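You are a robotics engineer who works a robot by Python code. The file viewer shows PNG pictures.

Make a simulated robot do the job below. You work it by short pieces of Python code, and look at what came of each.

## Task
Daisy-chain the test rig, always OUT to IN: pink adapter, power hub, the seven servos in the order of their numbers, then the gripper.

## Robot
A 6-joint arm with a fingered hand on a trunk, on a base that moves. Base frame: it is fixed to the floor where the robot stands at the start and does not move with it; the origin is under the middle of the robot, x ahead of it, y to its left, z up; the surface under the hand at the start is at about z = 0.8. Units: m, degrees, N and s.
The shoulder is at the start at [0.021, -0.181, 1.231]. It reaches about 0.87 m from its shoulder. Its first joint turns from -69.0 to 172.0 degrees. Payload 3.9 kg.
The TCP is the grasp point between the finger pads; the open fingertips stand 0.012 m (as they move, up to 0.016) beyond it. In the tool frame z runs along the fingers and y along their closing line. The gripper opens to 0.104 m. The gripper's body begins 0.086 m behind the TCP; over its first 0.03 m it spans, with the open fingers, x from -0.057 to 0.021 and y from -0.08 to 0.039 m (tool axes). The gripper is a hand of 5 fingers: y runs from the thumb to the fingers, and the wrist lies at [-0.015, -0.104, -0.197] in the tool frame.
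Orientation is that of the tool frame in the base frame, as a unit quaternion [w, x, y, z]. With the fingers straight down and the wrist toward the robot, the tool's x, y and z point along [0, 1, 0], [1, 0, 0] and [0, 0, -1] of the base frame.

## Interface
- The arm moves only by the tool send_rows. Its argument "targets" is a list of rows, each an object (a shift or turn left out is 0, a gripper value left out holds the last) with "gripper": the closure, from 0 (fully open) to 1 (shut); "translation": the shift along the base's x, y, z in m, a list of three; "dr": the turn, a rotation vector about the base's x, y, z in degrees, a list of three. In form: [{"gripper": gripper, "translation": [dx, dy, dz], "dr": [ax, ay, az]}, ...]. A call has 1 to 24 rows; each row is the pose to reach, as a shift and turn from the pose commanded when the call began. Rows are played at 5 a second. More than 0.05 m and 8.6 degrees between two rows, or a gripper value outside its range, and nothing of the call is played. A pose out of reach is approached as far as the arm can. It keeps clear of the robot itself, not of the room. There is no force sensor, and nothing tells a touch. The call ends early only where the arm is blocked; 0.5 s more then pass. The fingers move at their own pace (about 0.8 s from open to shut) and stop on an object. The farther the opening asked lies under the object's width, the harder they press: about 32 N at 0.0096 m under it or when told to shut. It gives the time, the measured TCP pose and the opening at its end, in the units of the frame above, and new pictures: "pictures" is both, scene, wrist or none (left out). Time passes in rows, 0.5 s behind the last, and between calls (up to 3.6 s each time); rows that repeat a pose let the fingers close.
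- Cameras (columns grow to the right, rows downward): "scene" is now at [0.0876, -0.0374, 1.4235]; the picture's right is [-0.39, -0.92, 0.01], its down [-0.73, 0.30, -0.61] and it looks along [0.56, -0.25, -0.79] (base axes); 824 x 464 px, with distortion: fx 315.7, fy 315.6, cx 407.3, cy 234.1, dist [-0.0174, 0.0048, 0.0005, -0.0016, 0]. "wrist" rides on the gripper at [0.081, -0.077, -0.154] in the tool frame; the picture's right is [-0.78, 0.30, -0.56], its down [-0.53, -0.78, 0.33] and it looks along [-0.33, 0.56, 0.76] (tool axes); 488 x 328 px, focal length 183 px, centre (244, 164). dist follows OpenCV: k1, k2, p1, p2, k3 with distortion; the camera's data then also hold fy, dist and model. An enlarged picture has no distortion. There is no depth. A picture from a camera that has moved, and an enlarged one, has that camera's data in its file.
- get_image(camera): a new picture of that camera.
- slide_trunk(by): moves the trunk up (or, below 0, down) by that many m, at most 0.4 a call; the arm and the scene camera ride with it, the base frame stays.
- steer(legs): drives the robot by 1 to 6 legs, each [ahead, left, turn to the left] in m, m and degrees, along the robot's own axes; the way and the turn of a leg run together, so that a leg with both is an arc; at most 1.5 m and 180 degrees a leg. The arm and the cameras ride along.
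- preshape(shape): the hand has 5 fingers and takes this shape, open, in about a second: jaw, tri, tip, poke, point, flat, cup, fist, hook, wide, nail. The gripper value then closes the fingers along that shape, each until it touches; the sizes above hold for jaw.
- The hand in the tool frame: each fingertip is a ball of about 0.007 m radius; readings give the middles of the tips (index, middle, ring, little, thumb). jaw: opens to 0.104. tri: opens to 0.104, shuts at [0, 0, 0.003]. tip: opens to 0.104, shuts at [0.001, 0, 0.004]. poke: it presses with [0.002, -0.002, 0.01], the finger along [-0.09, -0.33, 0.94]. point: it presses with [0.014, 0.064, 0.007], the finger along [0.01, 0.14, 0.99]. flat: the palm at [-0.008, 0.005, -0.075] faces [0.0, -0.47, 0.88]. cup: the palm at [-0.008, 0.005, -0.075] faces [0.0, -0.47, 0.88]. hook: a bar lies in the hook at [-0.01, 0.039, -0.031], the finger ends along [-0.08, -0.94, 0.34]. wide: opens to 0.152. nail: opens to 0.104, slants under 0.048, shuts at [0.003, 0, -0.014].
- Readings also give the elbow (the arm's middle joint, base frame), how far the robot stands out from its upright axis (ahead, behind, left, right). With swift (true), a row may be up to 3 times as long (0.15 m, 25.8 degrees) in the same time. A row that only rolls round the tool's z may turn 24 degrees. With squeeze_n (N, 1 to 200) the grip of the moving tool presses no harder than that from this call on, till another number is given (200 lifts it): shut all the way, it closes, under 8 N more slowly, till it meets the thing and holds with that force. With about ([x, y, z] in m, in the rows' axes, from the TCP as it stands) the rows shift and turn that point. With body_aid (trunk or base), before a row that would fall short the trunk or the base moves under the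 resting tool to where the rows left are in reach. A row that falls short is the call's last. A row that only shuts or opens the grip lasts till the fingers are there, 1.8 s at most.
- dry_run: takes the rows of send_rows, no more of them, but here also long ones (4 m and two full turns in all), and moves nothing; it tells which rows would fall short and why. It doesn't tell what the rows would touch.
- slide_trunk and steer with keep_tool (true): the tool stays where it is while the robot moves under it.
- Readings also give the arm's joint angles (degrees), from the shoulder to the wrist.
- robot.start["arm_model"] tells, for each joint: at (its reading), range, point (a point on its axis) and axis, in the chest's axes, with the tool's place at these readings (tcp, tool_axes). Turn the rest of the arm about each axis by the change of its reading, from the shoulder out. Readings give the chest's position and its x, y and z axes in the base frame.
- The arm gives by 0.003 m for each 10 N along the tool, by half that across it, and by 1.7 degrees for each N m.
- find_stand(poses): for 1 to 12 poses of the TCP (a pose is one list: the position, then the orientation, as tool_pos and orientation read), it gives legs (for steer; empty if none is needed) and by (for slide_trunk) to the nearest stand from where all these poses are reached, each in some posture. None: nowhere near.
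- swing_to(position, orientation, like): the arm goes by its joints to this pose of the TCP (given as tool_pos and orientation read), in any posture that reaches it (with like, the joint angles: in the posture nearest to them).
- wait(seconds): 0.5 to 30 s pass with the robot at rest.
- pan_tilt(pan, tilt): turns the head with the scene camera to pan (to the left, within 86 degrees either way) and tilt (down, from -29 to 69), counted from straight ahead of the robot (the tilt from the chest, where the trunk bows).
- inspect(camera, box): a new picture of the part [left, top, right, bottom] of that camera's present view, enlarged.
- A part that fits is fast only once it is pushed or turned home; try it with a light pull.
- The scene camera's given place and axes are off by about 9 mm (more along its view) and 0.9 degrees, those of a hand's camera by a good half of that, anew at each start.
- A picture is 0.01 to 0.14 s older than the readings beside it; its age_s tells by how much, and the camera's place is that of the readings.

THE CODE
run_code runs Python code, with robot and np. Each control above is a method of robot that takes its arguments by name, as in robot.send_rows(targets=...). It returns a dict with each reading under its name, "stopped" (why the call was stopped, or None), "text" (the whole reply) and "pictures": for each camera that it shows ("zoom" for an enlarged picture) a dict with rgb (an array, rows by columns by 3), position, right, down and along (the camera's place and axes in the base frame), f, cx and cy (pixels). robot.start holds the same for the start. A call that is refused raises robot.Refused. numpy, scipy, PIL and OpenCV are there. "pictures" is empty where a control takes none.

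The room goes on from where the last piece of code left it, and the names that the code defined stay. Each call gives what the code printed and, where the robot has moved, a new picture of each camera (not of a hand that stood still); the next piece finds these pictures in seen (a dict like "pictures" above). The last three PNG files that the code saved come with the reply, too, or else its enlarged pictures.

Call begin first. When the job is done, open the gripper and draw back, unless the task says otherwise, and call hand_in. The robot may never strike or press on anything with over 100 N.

Request:
begin()

```text
The code runs in /workdir/runs/start0.
t: 0.0
tool_pos: [0.4212, -0.2114, 1.1099]
orientation: [-0.001, 0.707, 0.708, 0.001]
grip_width: 0.1036
shape: jaw
fingertips: [[0.0057, 0.0586, 0.0033], [-0.011, 0.0585, 0.0039], [-0.028, 0.0585, 0.0], [-0.0426, 0.0568, -0.0189], [-0.0003, -0.0588, 0.0028]]
joint angles: [-8.6, 147.4, 0.0, 143.6, 53.7, -26.5, 103.8]
elbow: [0.1034, -0.3581, 1.496]
trunk travel left (down, up): [-0.335, 0.122]
robot x, y, heading: [0.0005, 0.0013, -0.0]
stands out: [0.496, 0.284, 0.284, 0.438]
chest position: [-0.0185, -0.0039, 1.231]
chest axes: [[0.9992, 0.0001, -0.0411], [0.0, 1.0, 0.0028], [0.0411, -0.0028, 0.9992]]
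head pan, tilt: [-23.2, 50.2]
at 0 s; pictures: scene, wrist
```

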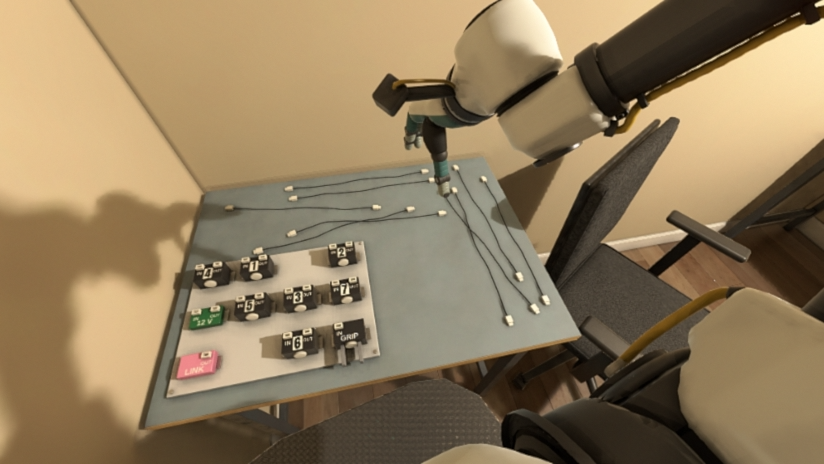

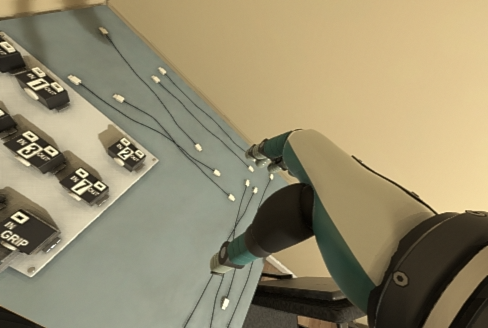

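```python
import numpy as np, cv2, json
from PIL import Image
print(robot.start.keys())
print(robot.start['arm_model'])
p=robot.start['pictures']['scene']
print({k:v for k,v in p.items() if k!='rgb'})
p=robot.start['pictures']['wrist']
print({k:v for k,v in p.items() if k!='rgb'})
r=robot.inspect(camera='scene', box=[160,225,400,405])
print({k:v for k,v in r['pictures']['zoom'].items() if k!='rgb'}, r['pictures']['zoom']['rgb'].shape)
r=robot.inspect(camera='scene', box=[210,150,470,270])
r=robot.inspect(camera='scene', box=[410,150,590,340])
```

```text
dict_keys(['stopped', 'text', 't', 'tool_pos', 'orientation', 'grip_width', 'shape', 'fingertips', 'joint angles', 'elbow', 'trunk travel left (down, up)', 'robot x, y, heading', 'stands out', 'chest position', 'chest axes', 'head pan, tilt', 'pictures', 'arm_model'])
{'at': [-8.64, 147.37, 0.0, 143.56, 53.73, -26.48, 103.83], 'range': [[-66.0, 170.0], [-23.0, 147.0], [0.0, 0.0], [2.0, 144.0], [-164.0, 164.0], [-115.0, 115.0], [-172.0, 172.0]], 'point': [[0.0393, -0.1082, 0.0014], [0.0393, -0.1779, 0.0015], [0.0518, -0.2312, 0.0844], [0.1105, -0.3556, 0.2731], [0.1837, -0.3233, 0.2106], [0.33, -0.2194, 0.092], [0.365, -0.2194, 0.0496]], 'axis': [[-0.0001, -1.0, 0.0028], [-0.9887, 0.0005, 0.1498], [0.0, 0.0, 0.0], [0.0808, 0.8436, 0.5308], [0.4858, 0.4316, -0.7601], [0.7495, 0.2417, 0.6163], [0.6353, -0.0011, -0.7722]], 'slides': [False, False, False, False, False, False, False], 'tcp': [0.4428, -0.2047, -0.1006], 'tool_axes': [[-0.0013, 1.0, -0.0026], [0.9991, 0.0014, 0.0427], [0.0427, -0.0025, -0.9991]]}
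{'position': array([ 0.0876, -0.0374,  1.4235]), 'right': array([-0.3932, -0.9194,  0.0136]), 'down': array([-0.732 ,  0.304 , -0.6097]), 'along': array([ 0.5564, -0.2497, -0.7925]), 'f': 315.7, 'cx': 407.3, 'cy': 234.1, 'fy': 315.6, 'dist': array([-0.0174,  0.0048,  0.0005, -0.0016,  0.    ]), 'model': 'radial', 'age_s': 0.03}
{'position': array([ 0.3424, -0.1306,  1.2639]), 'right': array([ 0.2961, -0.7771,  0.5554]), 'down': array([-0.775 , -0.5354, -0.3358]), 'along': array([ 0.5583, -0.331 , -0.7607]), 'f': 183.2, 'cx': 244.0, 'cy': 164.0, 'age_s': 0.04}
{'position': array([ 0.0876, -0.0374,  1.4235]), 'right': array([-0.3932, -0.9194,  0.0136]), 'down': array([-0.732 ,  0.304 , -0.6097]), 'along': array([ 0.5564, -0.2497, -0.7925]), 'f': 799.6, 'cx': 736.4, 'cy': 23.3, 'age_s': 0.03} (460, 824, 3)
at 0 s; pictures: 002_zoom.png, 003_zoom.png, 004_zoom.png
```

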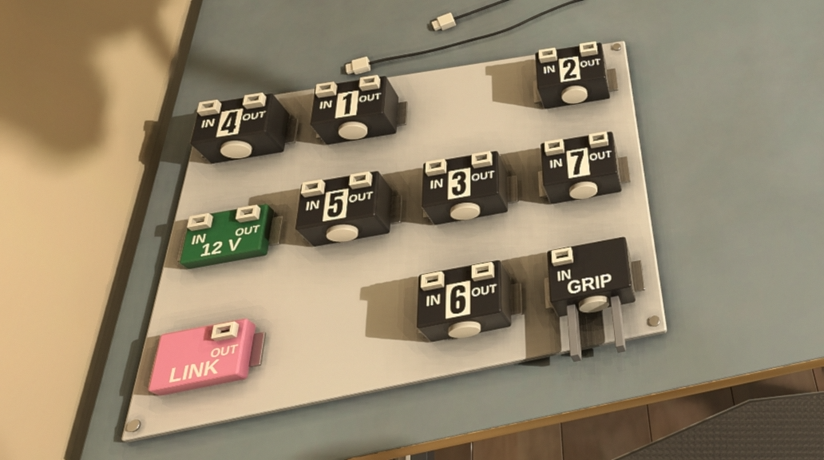

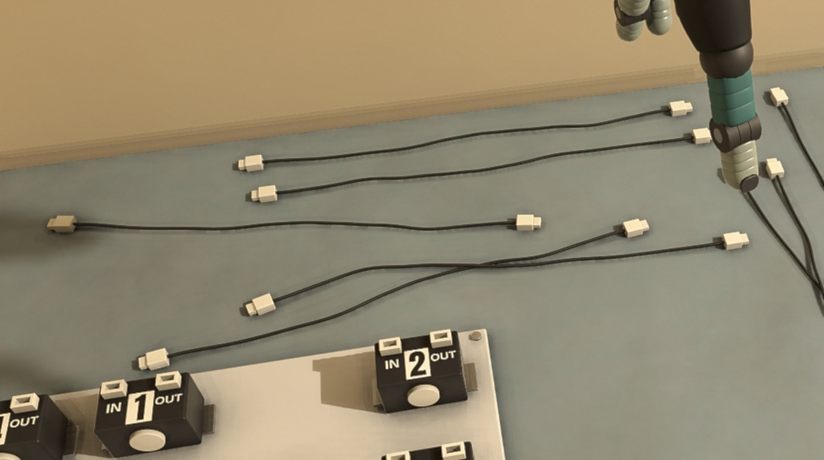

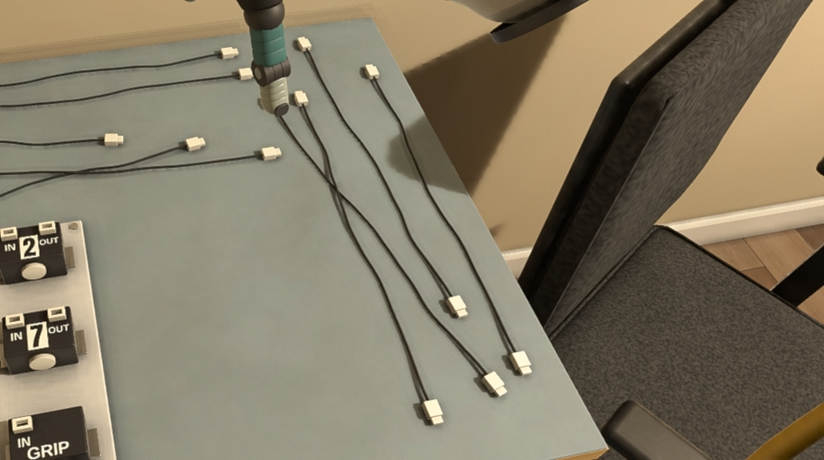

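```python
r=robot.inspect(camera='scene', box=[270,310,390,378])
r=robot.inspect(camera='scene', box=[480,262,580,335])
r=robot.inspect(camera='scene', box=[165,295,275,385])
```

```text
at 0 s; pictures: 005_zoom.png, 006_zoom.png, 007_zoom.png
```

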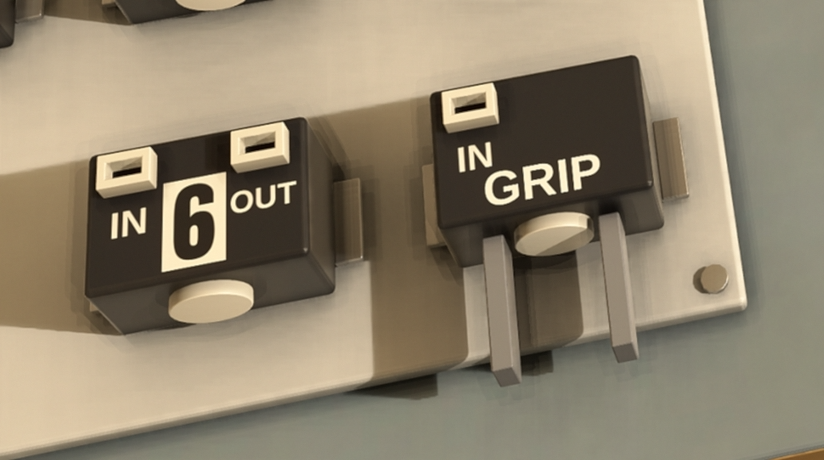

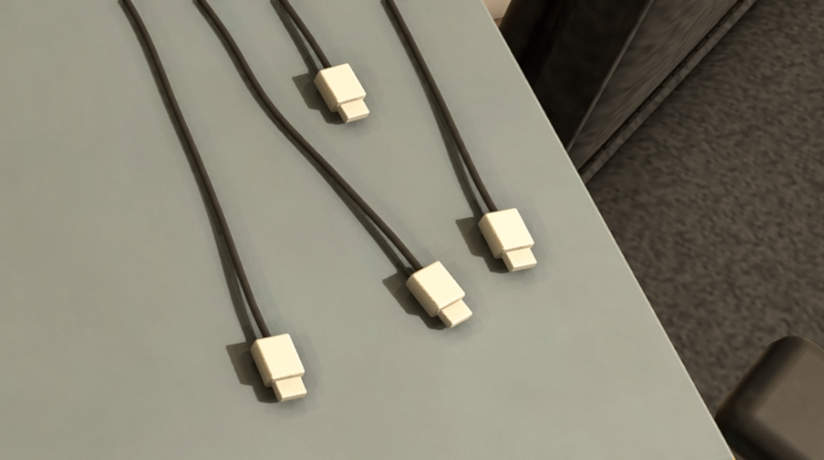

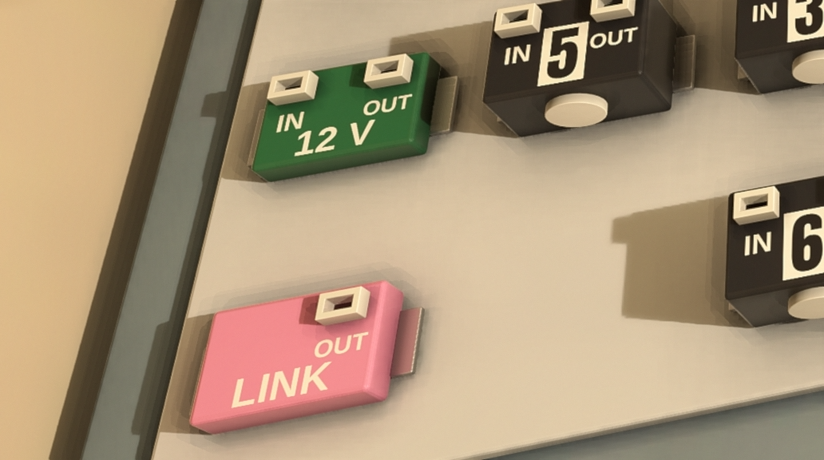

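```python
from scipy.spatial.transform import Rotation as Rot
np.set_printoptions(precision=4, suppress=True, linewidth=160)
def camR(p): return np.stack([p['right'],p['down'],p['along']],1)
def ray(p,u,v):
    if 'dist' in p and p.get('dist') is not None:
        K=np.array([[p['f'],0,p['cx']],[0,p.get('fy',p['f']),p['cy']],[0,0,1]])
        x,y=cv2.undistortPoints(np.array([[[u,v]]],float),K,np.array(p['dist']))[0,0]
    else:
        x=(u-p['cx'])/p['f']; y=(v-p['cy'])/p['f']
    d=camR(p)@np.array([x,y,1.]); return np.array(p['position']),d/np.linalg.norm(d)
def onz(p,u,v,z):
    o,d=ray(p,u,v); return o+d*(z-o[2])/d[2]
S0=robot.start['pictures']['scene']
for n,(u,v) in dict(tFL=(140,429),tFR=(581,337),tBR=(486,156),tBL=(204,192),bFL=(166,397),bFR=(380,356),bBR=(365,241),
   a1=(289,188),a2=(424,171),b1=(293,198),b2=(432,180),c1=(230,208),c2=(376,207),d1=(292,233),d2=(442,213),e1=(258,250),e2=(410,209),
   f1=(509,320),f2=(454,190),g1=(534,309),h1=(519,276),h2=(456,167),i1=(545,299),i2=(483,179)).items():
    print(n,onz(S0,u,v,0.8))
for n,(u,v) in dict(link=(206,354),hubI=(196,312),hubO=(215,309),s4I=(198,268),s4O=(217,265),s1I=(244,260),s1O=(261,257),s2I=(332,247),s2O=(349,244),s6I=(288,335),s6O=(308,332),g=(339,327)).items():
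    print(n,onz(S0,u,v,0.84))
print(robot.start['text'])
```

```text
tFL [0.317  0.3441 0.8   ]
tFR [ 0.1494 -0.4553  0.8   ]
tBR [ 0.7131 -0.5803  0.8   ]
tBL [0.8752 0.2258 0.8   ]
bFL [0.3538 0.3054 0.8   ]
bFR [ 0.2736 -0.0693  0.8   ]
bBR [ 0.5454 -0.13    0.8   ]
a1 [0.8015 0.0072 0.8   ]
a2 [ 0.7226 -0.3719  0.8   ]
b1 [0.7584 0.0042 0.8   ]
b2 [ 0.6788 -0.3769  0.8   ]
c1 [0.7853 0.1645 0.8   ]
c2 [ 0.6411 -0.1927  0.8   ]
d1 [0.6385 0.0294 0.8   ]
d2 [ 0.5548 -0.3459  0.8   ]
e1 [0.618  0.1137 0.8   ]
e2 [ 0.5999 -0.2736  0.8   ]
f1 [ 0.2373 -0.3406  0.8   ]
f2 [ 0.6186 -0.4163  0.8   ]
g1 [ 0.2369 -0.4041  0.8   ]
h1 [ 0.3167 -0.4219  0.8   ]
h2 [ 0.7026 -0.4685  0.8   ]
i1 [ 0.2466 -0.4408  0.8   ]
i2 [ 0.6266 -0.5161  0.8   ]
link [0.386  0.2195 0.84  ]
hubI [0.4791 0.2342 0.84  ]
hubO [0.4715 0.1998 0.84  ]
s4I [0.585  0.2282 0.84  ]
s4O [0.5774 0.1904 0.84  ]
s1I [0.5684 0.1355 0.84  ]
s1O [0.5622 0.1003 0.84  ]
s2I [ 0.5286 -0.0502  0.84  ]
s2O [ 0.522  -0.0879  0.84  ]
s6I [0.3642 0.0776 0.84  ]
s6O [0.3555 0.042  0.84  ]
g [ 0.3424 -0.0142  0.84  ]
t: 0.0
tool_pos: [0.4212, -0.2114, 1.1099]
orientation: [-0.001, 0.707, 0.708, 0.001]
grip_width: 0.1036
shape: jaw
fingertips: [[0.0057, 0.0586, 0.0033], [-0.011, 0.0585, 0.0039], [-0.028, 0.0585, 0.0], [-0.0426, 0.0568, -0.0189], [-0.0003, -0.0588, 0.0028]]
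joint angles: [-8.6, 147.4, 0.0, 143.6, 53.7, -26.5, 103.8]
elbow: [0.1034, -0.3581, 1.496]
trunk travel left (down, up): [-0.335, 0.122]
robot x, y, heading: [0.0005, 0.0013, -0.0]
stands out: [0.496, 0.284, 0.284, 0.438]
chest position: [-0.0185, -0.0039, 1.231]
chest axes: [[0.9992, 0.0001, -0.0411], [0.0, 1.0, 0.0028], [0.0411, -0.0028, 0.9992]]
head pan, tilt: [-23.2, 50.2]
at 0 s; pictures: none, as the robot has not moved
```

```python
import time
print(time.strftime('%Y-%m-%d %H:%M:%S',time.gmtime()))
def brief(r):
    print('t',r['t'],'pos',r['tool_pos'],'q',r['orientation'],'w',r['grip_width'],'J',r['joint angles'],'stopped',r['stopped'])
def save(name,*ims):
    h=max(i.shape[0] for i in ims)
    out=np.concatenate([np.pad(i,((0,h-i.shape[0]),(0,0),(0,0))) for i in ims],1)
    Image.fromarray(out.astype(np.uint8)).save(name)
ims=[]
for sh in ['tip','nail','tri']:
    r=robot.preshape(shape=sh); print(sh,'open',r['fingertips'],r['grip_width'])
    for g in [0.7,0.85,1.0]:
        r=robot.send_rows(targets=[{'gripper':g}]*3); print(sh,g,r['fingertips'],r['grip_width'])
        if g==0.85:
            a=robot.inspect(camera='wrist',box=[170,100,410,280])['pictures']['zoom']['rgb']
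            b=robot.inspect(camera='scene',box=[360,70,520,200])['pictures']['zoom']['rgb']
            save(f'sh_{sh}.png',a,b)
    r=robot.send_rows(targets=[{'gripper':0}]*3)
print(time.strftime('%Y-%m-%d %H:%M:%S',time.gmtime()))
```

```text
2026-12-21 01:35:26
tip open [[0.001, 0.0585, 0.0023], [-0.008, -0.0035, -0.0435], [-0.0251, -0.008, -0.0506], [-0.0373, -0.0093, -0.0555], [-0.0003, -0.0588, 0.0028]] 0.1033
tip 0.7 [[-0.0001, 0.022, 0.0046], [-0.0091, -0.0033, -0.0472], [-0.0248, -0.0069, -0.0556], [-0.0354, -0.0074, -0.0611], [0.0001, -0.0241, 0.0031]] 0.0293
tip 0.85 [[0.0003, 0.0142, 0.0041], [-0.0091, -0.0033, -0.0472], [-0.0248, -0.0069, -0.0556], [-0.0354, -0.0074, -0.0611], [0.0, -0.0148, 0.0034]] 0.0155
tip 1.0 [[0.0051, -0.0146, -0.0055], [-0.0092, -0.0025, -0.0526], [-0.0247, -0.0072, -0.0613], [-0.037, -0.0081, -0.0667], [-0.0057, 0.009, -0.0042]] 0.0
nail open [[0.0002, 0.0577, 0.002], [-0.0094, -0.0037, -0.0471], [-0.0237, -0.0076, -0.0544], [-0.0372, -0.0081, -0.0626], [0.0003, -0.06, 0.0022]] 0.104
nail 0.7 [[0.0022, 0.0229, -0.0134], [-0.0094, -0.0037, -0.0471], [-0.025, -0.0069, -0.0545], [-0.0369, -0.0084, -0.0618], [0.0024, -0.0228, -0.0145]] 0.0304
nail 0.85 [[0.0032, 0.0147, -0.014], [-0.0094, -0.0037, -0.0471], [-0.0251, -0.0078, -0.0557], [-0.0359, -0.0084, -0.062], [0.0025, -0.0152, -0.0147]] 0.0156
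nail 1.0 [[0.0039, 0.003, -0.0139], [-0.0077, -0.0044, -0.0502], [-0.0249, -0.0072, -0.0578], [-0.0367, -0.0084, -0.0646], [0.0023, -0.0068, -0.0153]] 0.0
tri open [[0.0085, 0.0577, 0.0026], [-0.0092, 0.0545, 0.004], [-0.0254, -0.0073, -0.0557], [-0.0355, -0.0071, -0.0619], [-0.0004, -0.06, 0.0007]] 0.0931
tri 0.7 [[0.0098, 0.0226, 0.0037], [-0.0085, 0.0232, 0.0038], [-0.0253, -0.0075, -0.0563], [-0.0355, -0.0071, -0.0619], [0.0002, -0.0233, 0.0035]] 0.0303
tri 0.85 [[0.0083, 0.0152, 0.004], [-0.0079, 0.0158, 0.003], [-0.0234, -0.0075, -0.056], [-0.037, -0.0082, -0.0628], [0.0008, -0.0151, 0.0034]] 0.0157
tri 1.0 [[0.0094, 0.0026, 0.0036], [-0.0092, -0.0029, 0.0001], [-0.0256, -0.0066, -0.062], [-0.0362, -0.0069, -0.0668], [0.0008, 0.0024, 0.0003]] 0.0
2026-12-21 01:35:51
at 32 s; pictures: scene, wrist, sh_tip.png, sh_nail.png, sh_tri.png
```

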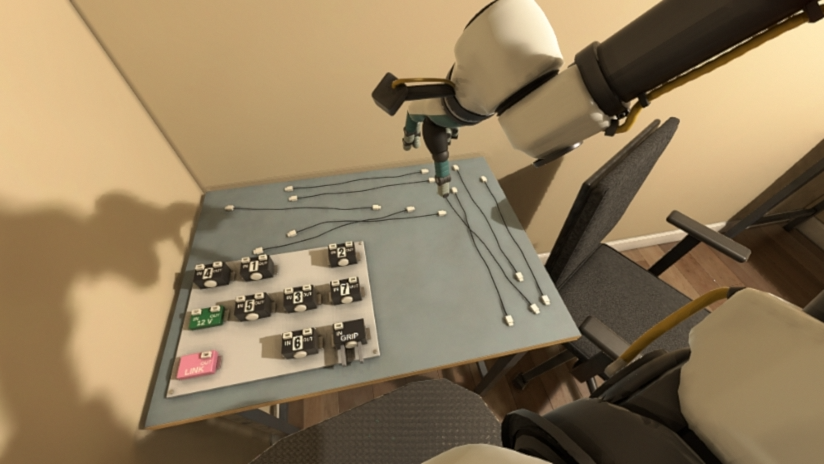

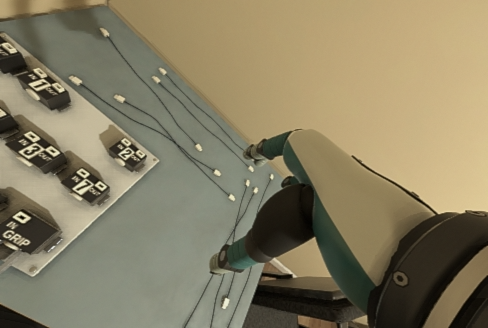

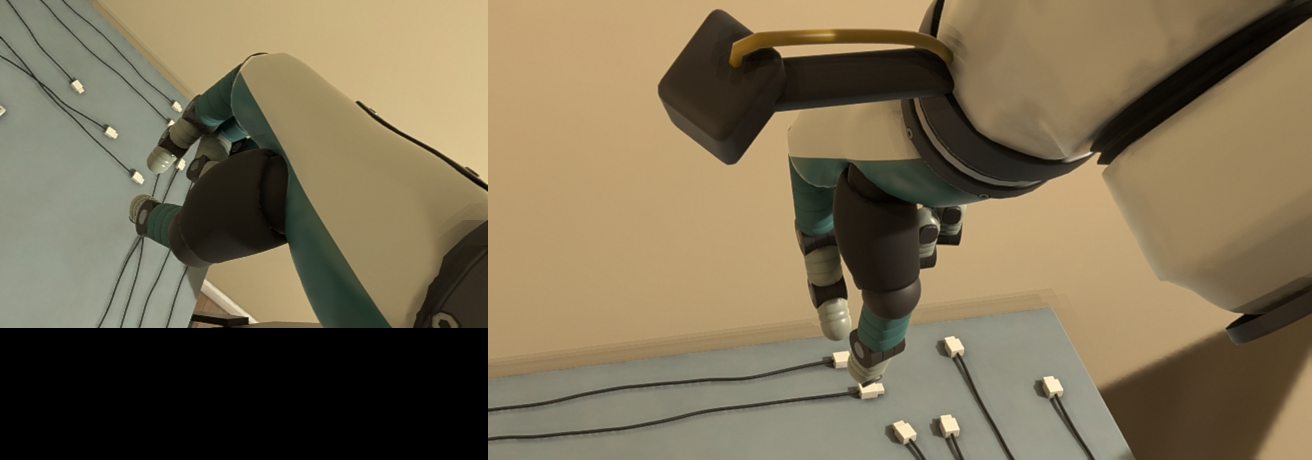

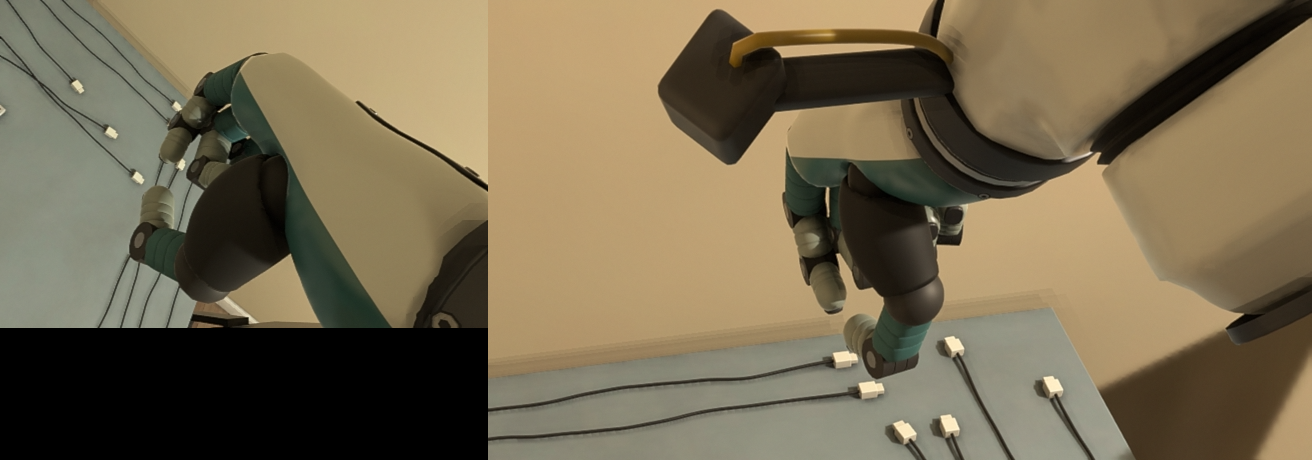

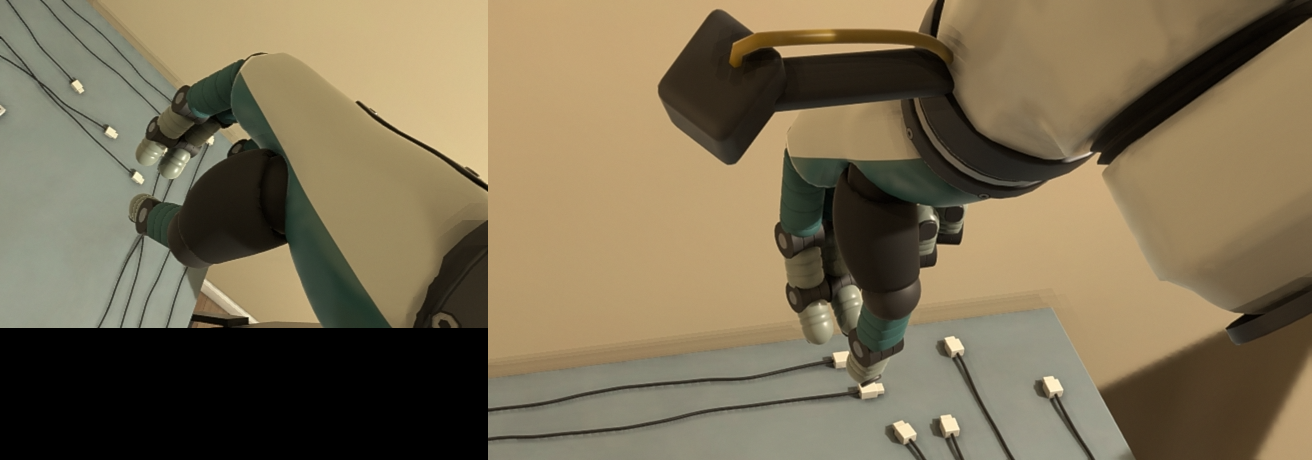

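```python
lib='''
import numpy as np, cv2, time, pickle
from PIL import Image
from scipy.spatial.transform import Rotation as Rot
from scipy.optimize import least_squares
AM=robot.start['arm_model']
JI=[0,1,3,4,5,6]
AX=np.array(AM['axis']); PT=np.array(AM['point']); AT=np.array(AM['at']); RG=np.array(AM['range'])
def orth(M):
    u,s,vt=np.linalg.svd(M); return u@vt
TR0=orth(np.array(AM['tool_axes']).T); TP0=np.array(AM['tcp'])
def rodr(v): return cv2.Rodrigues(np.asarray(v,float).reshape(3,1))[0]
def rvec(R): return Rot.from_matrix(R).as_rotvec()
def fk_chest(q,pts=False):
    R=np.eye(3); t=np.zeros(3); P=[]; A=[]
    for i in JI:
        a=AX[i]/np.linalg.norm(AX[i])
        P.append(R@PT[i]+t); A.append(R@a)
        Ri=rodr(a*np.radians(q[i]-AT[i])); ti=PT[i]-Ri@PT[i]
        t=R@ti+t; R=R@Ri
    if pts: return R@TP0+t,R@TR0,np.array(P),np.array(A)
    return R@TP0+t,R@TR0
def chest(r): return np.array(r['chest position']),orth(np.array(r['chest axes']).T)
def q2R(q): return Rot.from_quat([q[1],q[2],q[3],q[0]]).as_matrix()
def R2q(R):
    x,y,z,w=Rot.from_matrix(R).as_quat(); return [float(w),float(x),float(y),float(z)]
def ik1(p,R,ch,q0,it=60):
    cp,cR=ch; pt=cR.T@(p-cp); Rt=cR.T@R; q=np.array(q0,float)
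    for k in range(it):
        pp,RR,P,A=fk_chest(q,True)
        e=np.r_[pt-pp,0.3*rvec(Rt@RR.T)]
        if np.linalg.norm(e)<2e-4: return q,0.
        J=np.r_[np.cross(A,pp-P).T,0.3*A.T]
        dq=J.T@np.linalg.solve(J@J.T+1e-4*np.eye(6),e)
        dq*=min(1,0.5/np.abs(dq).max())
        q[JI]+=np.degrees(dq); q=np.clip(q,RG[:,0],RG[:,1])
    return q,np.linalg.norm(e)
def margin(q): return min(np.min(q[JI]-RG[JI,0]),np.min(RG[JI,1]-q[JI]))
def ikall(p,R,ch,n=14,seed=0):
    rng=np.random.default_rng(seed); S=[]
    for k in range(n):
        q0=RG[:,0]+rng.random(7)*(RG[:,1]-RG[:,0])
        q,e=ik1(p,R,ch,q0)
        if e==0 and not any(np.abs(q-s).max()<3 for s in S): S.append(q)
    return sorted(S,key=lambda q:-margin(q))
def armpts(q,ch):
    pp,RR,P,A=fk_chest(q,True); return ch[0]+P@ch[1].T
Z=np.array([0,0,1.])
def nrm(v): v=np.array(v,float); return v/np.linalg.norm(v)
def toolR(yaw_x,tilt):
    # yaw_x: heading (deg) of tool +x when fingers are straight down; tilt>0: +x side goes down (hand leans to +x side)
    x=np.array([np.cos(np.radians(yaw_x)),np.sin(np.radians(yaw_x)),0]); z=-Z; y=np.cross(z,x)
    R=np.stack([x,y,z],1)
    return R@rodr([0,-np.radians(tilt),0])
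'''
open('lib0.py','w').write(lib); exec(lib)
print(toolR(90,0)); print(toolR(90,30))
r=robot.wait(seconds=0.5); ch=chest(r)
pp,RR=fk_chest(r['joint angles']); print(ch[0]+ch[1]@pp, r['tool_pos'])
t0=time.time()
for name,p in dict(link=[0.39,0.22,0.85],s4=[0.585,0.228,0.86],s2=[0.52,-0.09,0.86],g=[0.34,-0.014,0.86]).items():
    for yaw,tilt in [(168,45),(168,0),(168,-45),(-12,45),(-12,-45)]:
        S=ikall(np.array(p),toolR(yaw,tilt),ch)
        print(name,yaw,tilt,[ (np.round(s).astype(int).tolist(),np.round(armpts(s,ch)[2],2).tolist()) for s in S])
print(time.time()-t0)
```

```text
[[ 0.  1.  0.]
 [ 1. -0.  0.]
 [ 0.  0. -1.]]
[[ 0.     1.    -0.   ]
 [ 0.866 -0.    -0.5  ]
 [-0.5    0.    -0.866]]
[ 0.4187 -0.2073  1.1126] [0.4194, -0.2108, 1.1108]
link 168 45 []
link 168 0 []
link 168 -45 [([44, -23, 0, 34, -143, 93, 132], [0.25, -0.05, 1.02])]
link -12 45 []
link -12 -45 []
s4 168 45 []
s4 168 0 []
s4 168 -45 []
s4 -12 45 []
s4 -12 -45 []
s2 168 45 [([9, 7, 0, 103, -142, 62, 85], [0.09, -0.22, 0.91]), ([8, -17, 0, 114, 16, -75, -97], [0.08, -0.09, 0.92])]
s2 168 0 [([35, 8, 0, 73, -136, 97, 107], [0.22, -0.23, 0.97]), ([33, -6, 0, 89, 32, -107, -62], [0.22, -0.15, 0.96])]
s2 168 -45 []
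s2 -12 45 []
s2 -12 -45 []
g 168 45 [([-27, -18, 0, 132, -153, 63, 68], [-0.11, -0.08, 0.94])]
g 168 0 [([6, -3, 0, 116, -146, 107, 116], [0.07, -0.16, 0.9])]
g 168 -45 []
g -12 45 []
g -12 -45 []
13.206473112106323
at 35 s; pictures: scene, wrist
```

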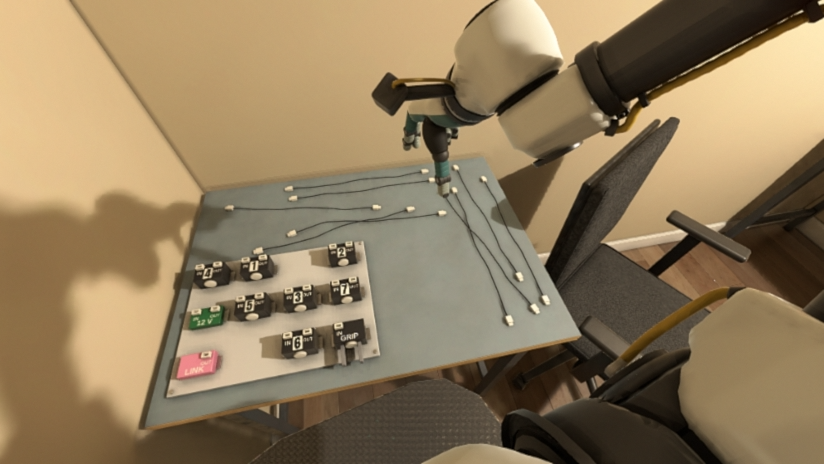

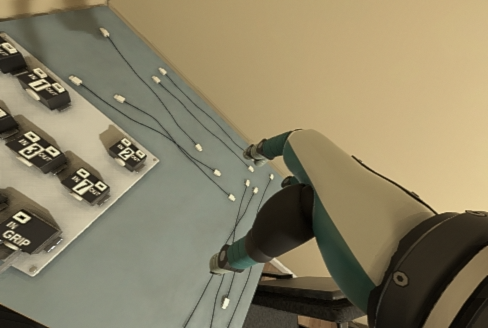

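```python
ims=[]
for i,(pan,tilt) in enumerate([(60,60),(0,69),(-70,55)]):
    r=robot.pan_tilt(pan=pan,tilt=tilt)
    p=r['pictures']['scene']; print(p['position'],p['along'],r['head pan, tilt'])
    save(f'look{i}.png',p['rgb']); ims.append(p)
LOOK=ims
```

```text
[0.0453 0.0594 1.4119] [ 0.2137  0.4354 -0.8745] [60.1, 60.0]
[ 0.0691 -0.0039  1.4006] [ 0.3246  0.0021 -0.9458] [-0.1, 68.7]
[ 0.0365 -0.0786  1.4186] [ 0.1637 -0.5371 -0.8275] [-69.9, 54.9]
at 43 s; pictures: scene, wrist, look0.png, look1.png, look2.png
```

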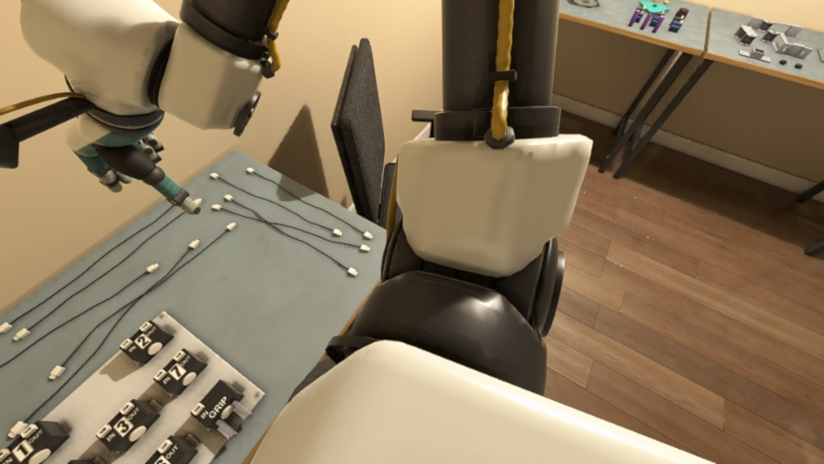

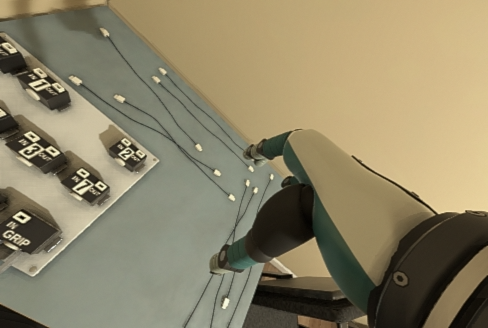

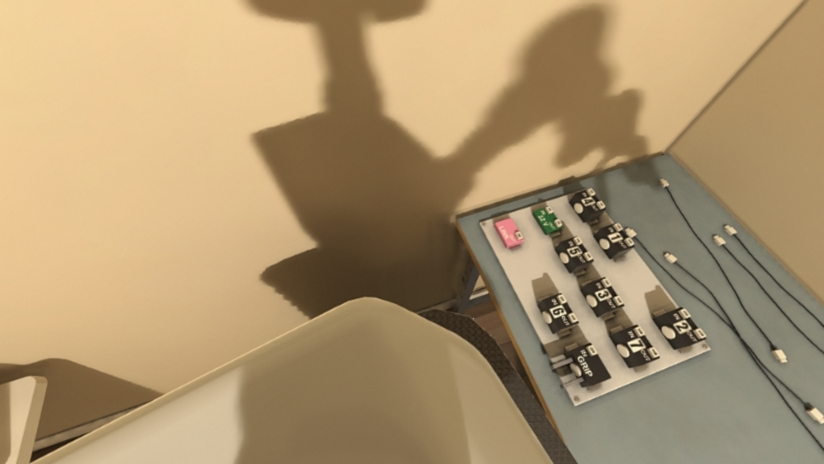

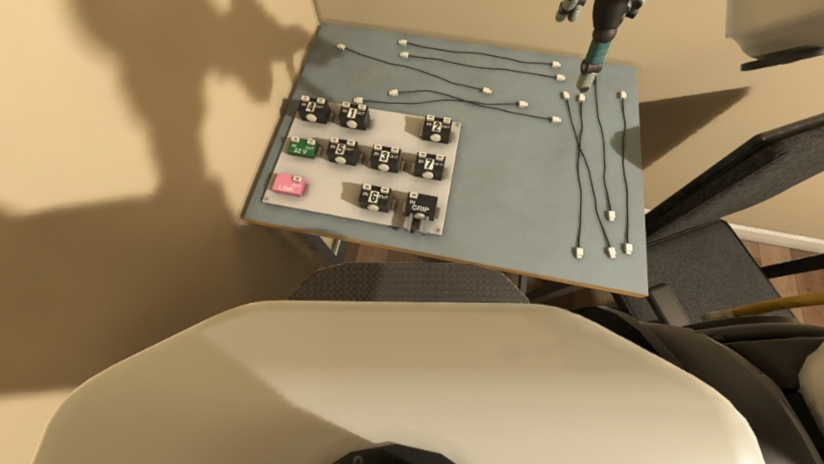

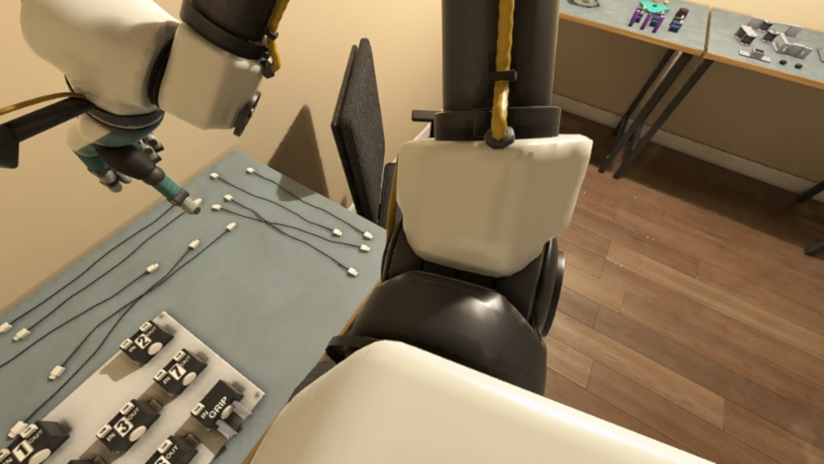

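```python
p=LOOK[1]
o,d=ray(p,400,262); t=(0.284-o[0])/d[0]; zb=(o+t*d)[2]; print('base top z',zb)
for uv in [(290,300),(305,277),(320,268),(345,263),(470,263),(500,272),(515,286),(528,302)]: print(uv,onz(p,*uv,zb))
for uv in [(410,313),(435,309),(470,318),(495,340),(520,375)]: print(uv,onz(LOOK[0],*uv,zb))
print('wall-floor',onz(LOOK[0],160,400,0),onz(LOOK[0],50,440,0),onz(LOOK[0],450,302,0))
lib='''
def brodr(a,th):
    K=np.array([[0,-a[2],a[1]],[a[2],0,-a[0]],[-a[1],a[0],0]])
    return np.eye(3)+np.sin(th)[:,None,None]*K+(1-np.cos(th))[:,None,None]*(K@K)
def bfk(Q):
    N=len(Q); R=np.tile(np.eye(3),(N,1,1)); t=np.zeros((N,3)); P=[];A=[]
    for i in JI:
        a=AX[i]/np.linalg.norm(AX[i])
        P.append(R@PT[i]+t); A.append(R@a)
        Ri=brodr(a,np.radians(Q[:,i]-AT[i])); ti=PT[i]-Ri@PT[i]
        t=np.einsum('nij,nj->ni',R,ti)+t; R=R@Ri
    return R@TP0+t,R@TR0,np.stack(P,1),np.stack(A,1)
def bik(pt,Rt,Q,it=45):
    Q=Q.copy()
    for k in range(it):
        pp,RR,P,A=bfk(Q)
        e=np.c_[pt-pp,0.3*Rot.from_matrix(Rt@RR.transpose(0,2,1)).as_rotvec()]
        J=np.concatenate([np.cross(A,pp[:,None]-P),0.3*A],2).transpose(0,2,1)
        dq=np.einsum('nji,nj->ni',J,np.linalg.solve(J@J.transpose(0,2,1)+2e-4*np.eye(6),e[...,None])[...,0])
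        dq*=np.minimum(1,0.6/(np.abs(dq).max(1)+1e-9))[:,None]
        Q[:,JI]+=np.degrees(dq); Q=np.clip(Q,RG[:,0],RG[:,1])
    pp,RR,P,A=bfk(Q)
    e=np.c_[pt-pp,0.3*Rot.from_matrix(Rt@RR.transpose(0,2,1)).as_rotvec()]
    return Q,np.linalg.norm(e,axis=1),P
def bmargin(Q): return np.minimum((Q[:,JI]-RG[JI,0]).min(1),(RG[JI,1]-Q[:,JI]).min(1))
def Rz(d): return rodr([0,0,np.radians(d)])
def standch(x,y,h,dz=0):
    cp=np.array([-0.019,-0.005,1.231+dz]); cR=rodr([0,0.041,0])
    return np.array([x,y,0])+Rz(h)@cp,Rz(h)@cR
SEEDS=np.array([[20,20,0,90,-120,50,80],[20,20,0,90,50,-50,-90],[20,60,0,100,50,-40,90],[20,60,0,100,-120,40,-90],[0,130,0,120,60,-30,100],[40,90,0,80,0,40,0],[40,90,0,80,0,-40,0],[60,60,0,80,120,-60,0]],float)
def sols(poses,chs):
    # poses list of (p,R), chs list of chests (same length) -> list of solution lists
    n=len(SEEDS)
    pt=np.array([c[1].T@(p-c[0]) for (p,R),c in zip(poses,chs)]).repeat(n,0)
    Rt=np.array([c[1].T@R for (p,R),c in zip(poses,chs)]).repeat(n,0)
    Q,e,P=bik(pt,Rt,np.tile(SEEDS,(len(poses),1)))
    m=bmargin(Q); out=[]
    for i in range(len(poses)):
        S=[]
        for k in range(i*n,i*n+n):
            if e[k]<1e-3 and not any(np.abs(Q[k]-s[1]).max()<4 for s in S):
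                S.append((m[k],Q[k],chs[i][0]+P[k]@chs[i][1].T))
        out.append(sorted(S,key=lambda s:-s[0]))
    return out
'''
open('lib1.py','w').write(lib); exec(lib)
SK=dict(link=[0.39,0.225,0.85],s4I=[0.585,0.228,0.865],s5=[0.46,0.11,0.865],s2=[0.52,-0.09,0.865],g=[0.34,-0.014,0.865])
t0=time.time()
for tilt in [45,-45]:
  for (x,y) in [(0,0),(-0.1,0.05),(0.05,0.05)]:
    for h in [0,30,60,90]:
      for dz in [0,0.1]:
        ps=[(np.array(p),toolR(168,tilt)) for p in SK.values()]
        out=sols(ps,[standch(x,y,h,dz)]*len(ps))
        print(tilt,(x,y),h,dz,[int(S[0][0]) if S else None for S in out])
print(time.time()-t0)
```

```text
base top z 0.5317607735156278
(290, 300) [0.1784 0.3173 0.5318]
(305, 277) [0.2416 0.2829 0.5318]
(320, 268) [0.2672 0.2434 0.5318]
(345, 263) [0.2814 0.174  0.5318]
(470, 263) [ 0.2806 -0.1789  0.5318]
(500, 272) [ 0.2545 -0.2614  0.5318]
(515, 286) [ 0.2151 -0.2993  0.5318]
(528, 302) [ 0.1714 -0.33    0.5318]
(410, 313) [0.1407 0.2747 0.5318]
(435, 309) [0.207  0.2487 0.5318]
(470, 318) [0.2766 0.1782 0.5318]
(495, 340) [0.2998 0.0962 0.5318]
(520, 375) [ 0.3017 -0.0047  0.5318]
wall-floor [-0.8633  0.6132 -0.    ] [-1.2711  0.6869  0.    ] [0.3805 0.3556 0.    ]
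45 (0, 0) 0 0 [None, None, None, 21, 4]
45 (0, 0) 0 0.1 [None, None, None, 27, 10]
45 (0, 0) 30 0 [None, None, None, 13, None]
45 (0, 0) 30 0.1 [None, 3, None, 29, None]
45 (0, 0) 60 0 [None, 35, 8, None, None]
45 (0, 0) 60 0.1 [2, 33, 28, None, 6]
45 (0, 0) 90 0 [10, None, None, None, None]
45 (0, 0) 90 0.1 [29, 18, 4, None, None]
45 (-0.1, 0.05) 0 0 [None, None, None, 30, 16]
45 (-0.1, 0.05) 0 0.1 [None, None, 7, 31, 23]
45 (-0.1, 0.05) 30 0 [None, 14, 16, 46, 3]
45 (-0.1, 0.05) 30 0.1 [None, 15, 18, 57, 20]
45 (-0.1, 0.05) 60 0 [20, 44, None, None, None]
45 (-0.1, 0.05) 60 0.1 [25, 49, 34, None, 0]
45 (-0.1, 0.05) 90 0 [None, None, None, None, None]
45 (-0.1, 0.05) 90 0.1 [17, None, None, None, None]
45 (0.05, 0.05) 0 0 [None, None, None, 31, 5]
45 (0.05, 0.05) 0 0.1 [None, None, None, 36, 22]
45 (0.05, 0.05) 30 0 [None, None, None, None, None]
45 (0.05, 0.05) 30 0.1 [None, 0, None, 25, 4]
45 (0.05, 0.05) 60 0 [None, 22, 1, None, None]
45 (0.05, 0.05) 60 0.1 [None, 32, 23, None, None]
45 (0.05, 0.05) 90 0 [7, None, None, None, None]
45 (0.05, 0.05) 90 0.1 [17, 10, None, None, None]
-45 (0, 0) 0 0 [0, None, 12, None, None]
-45 (0, 0) 0 0.1 [None, None, None, None, 6]
-45 (0, 0) 30 0 [21, None, 16, 8, 24]
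-45 (0, 0) 30 0.1 [25, None, 24, 10, 27]
-45 (0, 0) 60 0 [32, 28, 37, None, None]
-45 (0, 0) 60 0.1 [48, None, 49, 29, 10]
-45 (0, 0) 90 0 [None, None, None, None, None]
-45 (0, 0) 90 0.1 [11, 19, None, 4, None]
-45 (-0.1, 0.05) 0 0 [None, None, None, None, None]
-45 (-0.1, 0.05) 0 0.1 [None, None, None, None, 7]
-45 (-0.1, 0.05) 30 0 [21, None, 15, None, 21]
-45 (-0.1, 0.05) 30 0.1 [27, None, None, None, 18]
-45 (-0.1, 0.05) 60 0 [50, None, 34, None, None]
-45 (-0.1, 0.05) 60 0.1 [44, None, 34, None, 18]
-45 (-0.1, 0.05) 90 0 [None, None, None, None, None]
-45 (-0.1, 0.05) 90 0.1 [12, None, 13, None, None]
-45 (0.05, 0.05) 0 0 [0, None, 4, 1, None]
-45 (0.05, 0.05) 0 0.1 [4, None, 16, None, 2]
-45 (0.05, 0.05) 30 0 [17, 16, 17, 17, 29]
-45 (0.05, 0.05) 30 0.1 [28, None, 22, 13, 33]
-45 (0.05, 0.05) 60 0 [19, 42, None, None, None]
-45 (0.05, 0.05) 60 0.1 [36, 37, 37, 20, None]
-45 (0.05, 0.05) 90 0 [None, None, None, None, None]
-45 (0.05, 0.05) 90 0.1 [2, 18, None, None, None]
4.003905773162842
at 43 s; pictures: none, as the robot has not moved
```

```python
lib='''
def tri(obs):
    A=np.zeros((3,3)); b=np.zeros(3); rs=[ray(p,u,v) for p,u,v in obs]
    for o,d in rs:
        M=np.eye(3)-np.outer(d,d); A+=M; b+=M@o
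    X=np.linalg.solve(A,b)
    return X,np.array([np.linalg.norm(np.cross(X-o,d)) for o,d in rs])
def proj(p,X):
    X=np.asarray(X,float); c=(X-np.array(p['position']))@camR(p)
    return np.stack([p['f']*c[...,0]/c[...,2]+p['cx'],p['f']*c[...,1]/c[...,2]+p['cy']],-1)
CAMI={'wrist':(488,328,183.2,244.,164.),'scene':(824,464,315.7,407.3,234.1)}
def big(camera,box,s):
    # mosaic of enlarged pictures, about scale s, over box (native px)
    W,H,f0,cx0,cy0=CAMI[camera]
    l,t,r_,b=box; l=max(l,0);t=max(t,0);r_=min(r_,W);b=min(b,H)
    w=W/s; h=H/s
    nx=max(1,int(np.ceil((r_-l-w)/(w*0.93)))+1); ny=max(1,int(np.ceil((b-t-h)/(h*0.93)))+1)
    xs=np.linspace(l,r_-w,nx) if nx>1 else [np.clip((l+r_-w)/2,0,W-w)]
    ys=np.linspace(t,b-h,ny) if ny>1 else [np.clip((t+b-h)/2,0,H-h)]
    tiles=[robot.inspect(camera=camera,box=[float(x),float(y),float(x+w),float(y+h)])['pictures']['zoom'] for y in ys for x in xs]
    if len(tiles)==1: return dict(tiles[0],cam=camera)
    F=f0*s
    x0=min(-z['cx']/z['f'] for z in tiles); x1=max((z['rgb'].shape[1]-1-z['cx'])/z['f'] for z in tiles)
    y0=min(-z['cy']/z['f'] for z in tiles); y1=max((z['rgb'].shape[0]-1-z['cy'])/z['f'] for z in tiles)
    OW,OH=int((x1-x0)*F),int((y1-y0)*F); cx,cy=-x0*F,-y0*F
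    acc=np.zeros((OH,OW,3),np.float32); ws=np.zeros((OH,OW),np.float32)
    for z in tiles:
        k=F/z['f']; M=np.array([[k,0,cx-k*z['cx']],[0,k,cy-k*z['cy']]])
        hh,ww=z['rgb'].shape[:2]
        wt=np.minimum.outer(np.minimum(np.arange(hh),np.arange(hh)[::-1]),np.minimum(np.arange(ww),np.arange(ww)[::-1])).astype(np.float32).clip(0,12)
        wt=cv2.warpAffine(wt,M,(OW,OH)); acc+=cv2.warpAffine(z['rgb'].astype(np.float32),M,(OW,OH),flags=cv2.INTER_CUBIC,borderMode=cv2.BORDER_REPLICATE)*wt[...,None]; ws+=wt
    out=dict(tiles[0]); out.update(rgb=(acc/np.maximum(ws,1e-6)[...,None]).clip(0,255).astype(np.uint8),f=F,cx=cx,cy=cy,cam=camera)
    return out
'''
open('lib2.py','w').write(lib); exec(lib)
print('chair',tri([(S0,583,182),(LOOK[2],333,125)]),tri([(S0,678,118),(LOOK[2],365,38)]))
print('table',tri([(S0,486,156),(LOOK[2],235,148),(LOOK[1],641,64)]),tri([(S0,140,429),(LOOK[0],456,216),(LOOK[1],241,219)]))
r=robot.pan_tilt(pan=0,tilt=50); brief(r)
t0=time.time()
M0=big('scene',[255,185,480,345],6); print(M0['rgb'].shape,time.time()-t0)
save('m0.png',M0['rgb'])
```

```text
chair (array([ 0.4637, -0.7085,  0.8605]), array([0.001, 0.001])) (array([ 0.4815, -0.9798,  0.9742]), array([0.002, 0.002]))
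table (array([ 0.6654, -0.5392,  0.849 ]), array([0.0012, 0.0032, 0.0042])) (array([0.3283, 0.3643, 0.7621]), array([0.0033, 0.0016, 0.0048]))
t 47.1 pos [0.4194, -0.2108, 1.1108] q [-0.001, 0.707, 0.708, 0.0] w 0.0962 J [-8.4, 147.7, 0.0, 143.7, 54.1, -26.2, 103.8] stopped None
(962, 1361, 3) 6.937950849533081
at 48 s; pictures: scene, wrist, m0.png
```

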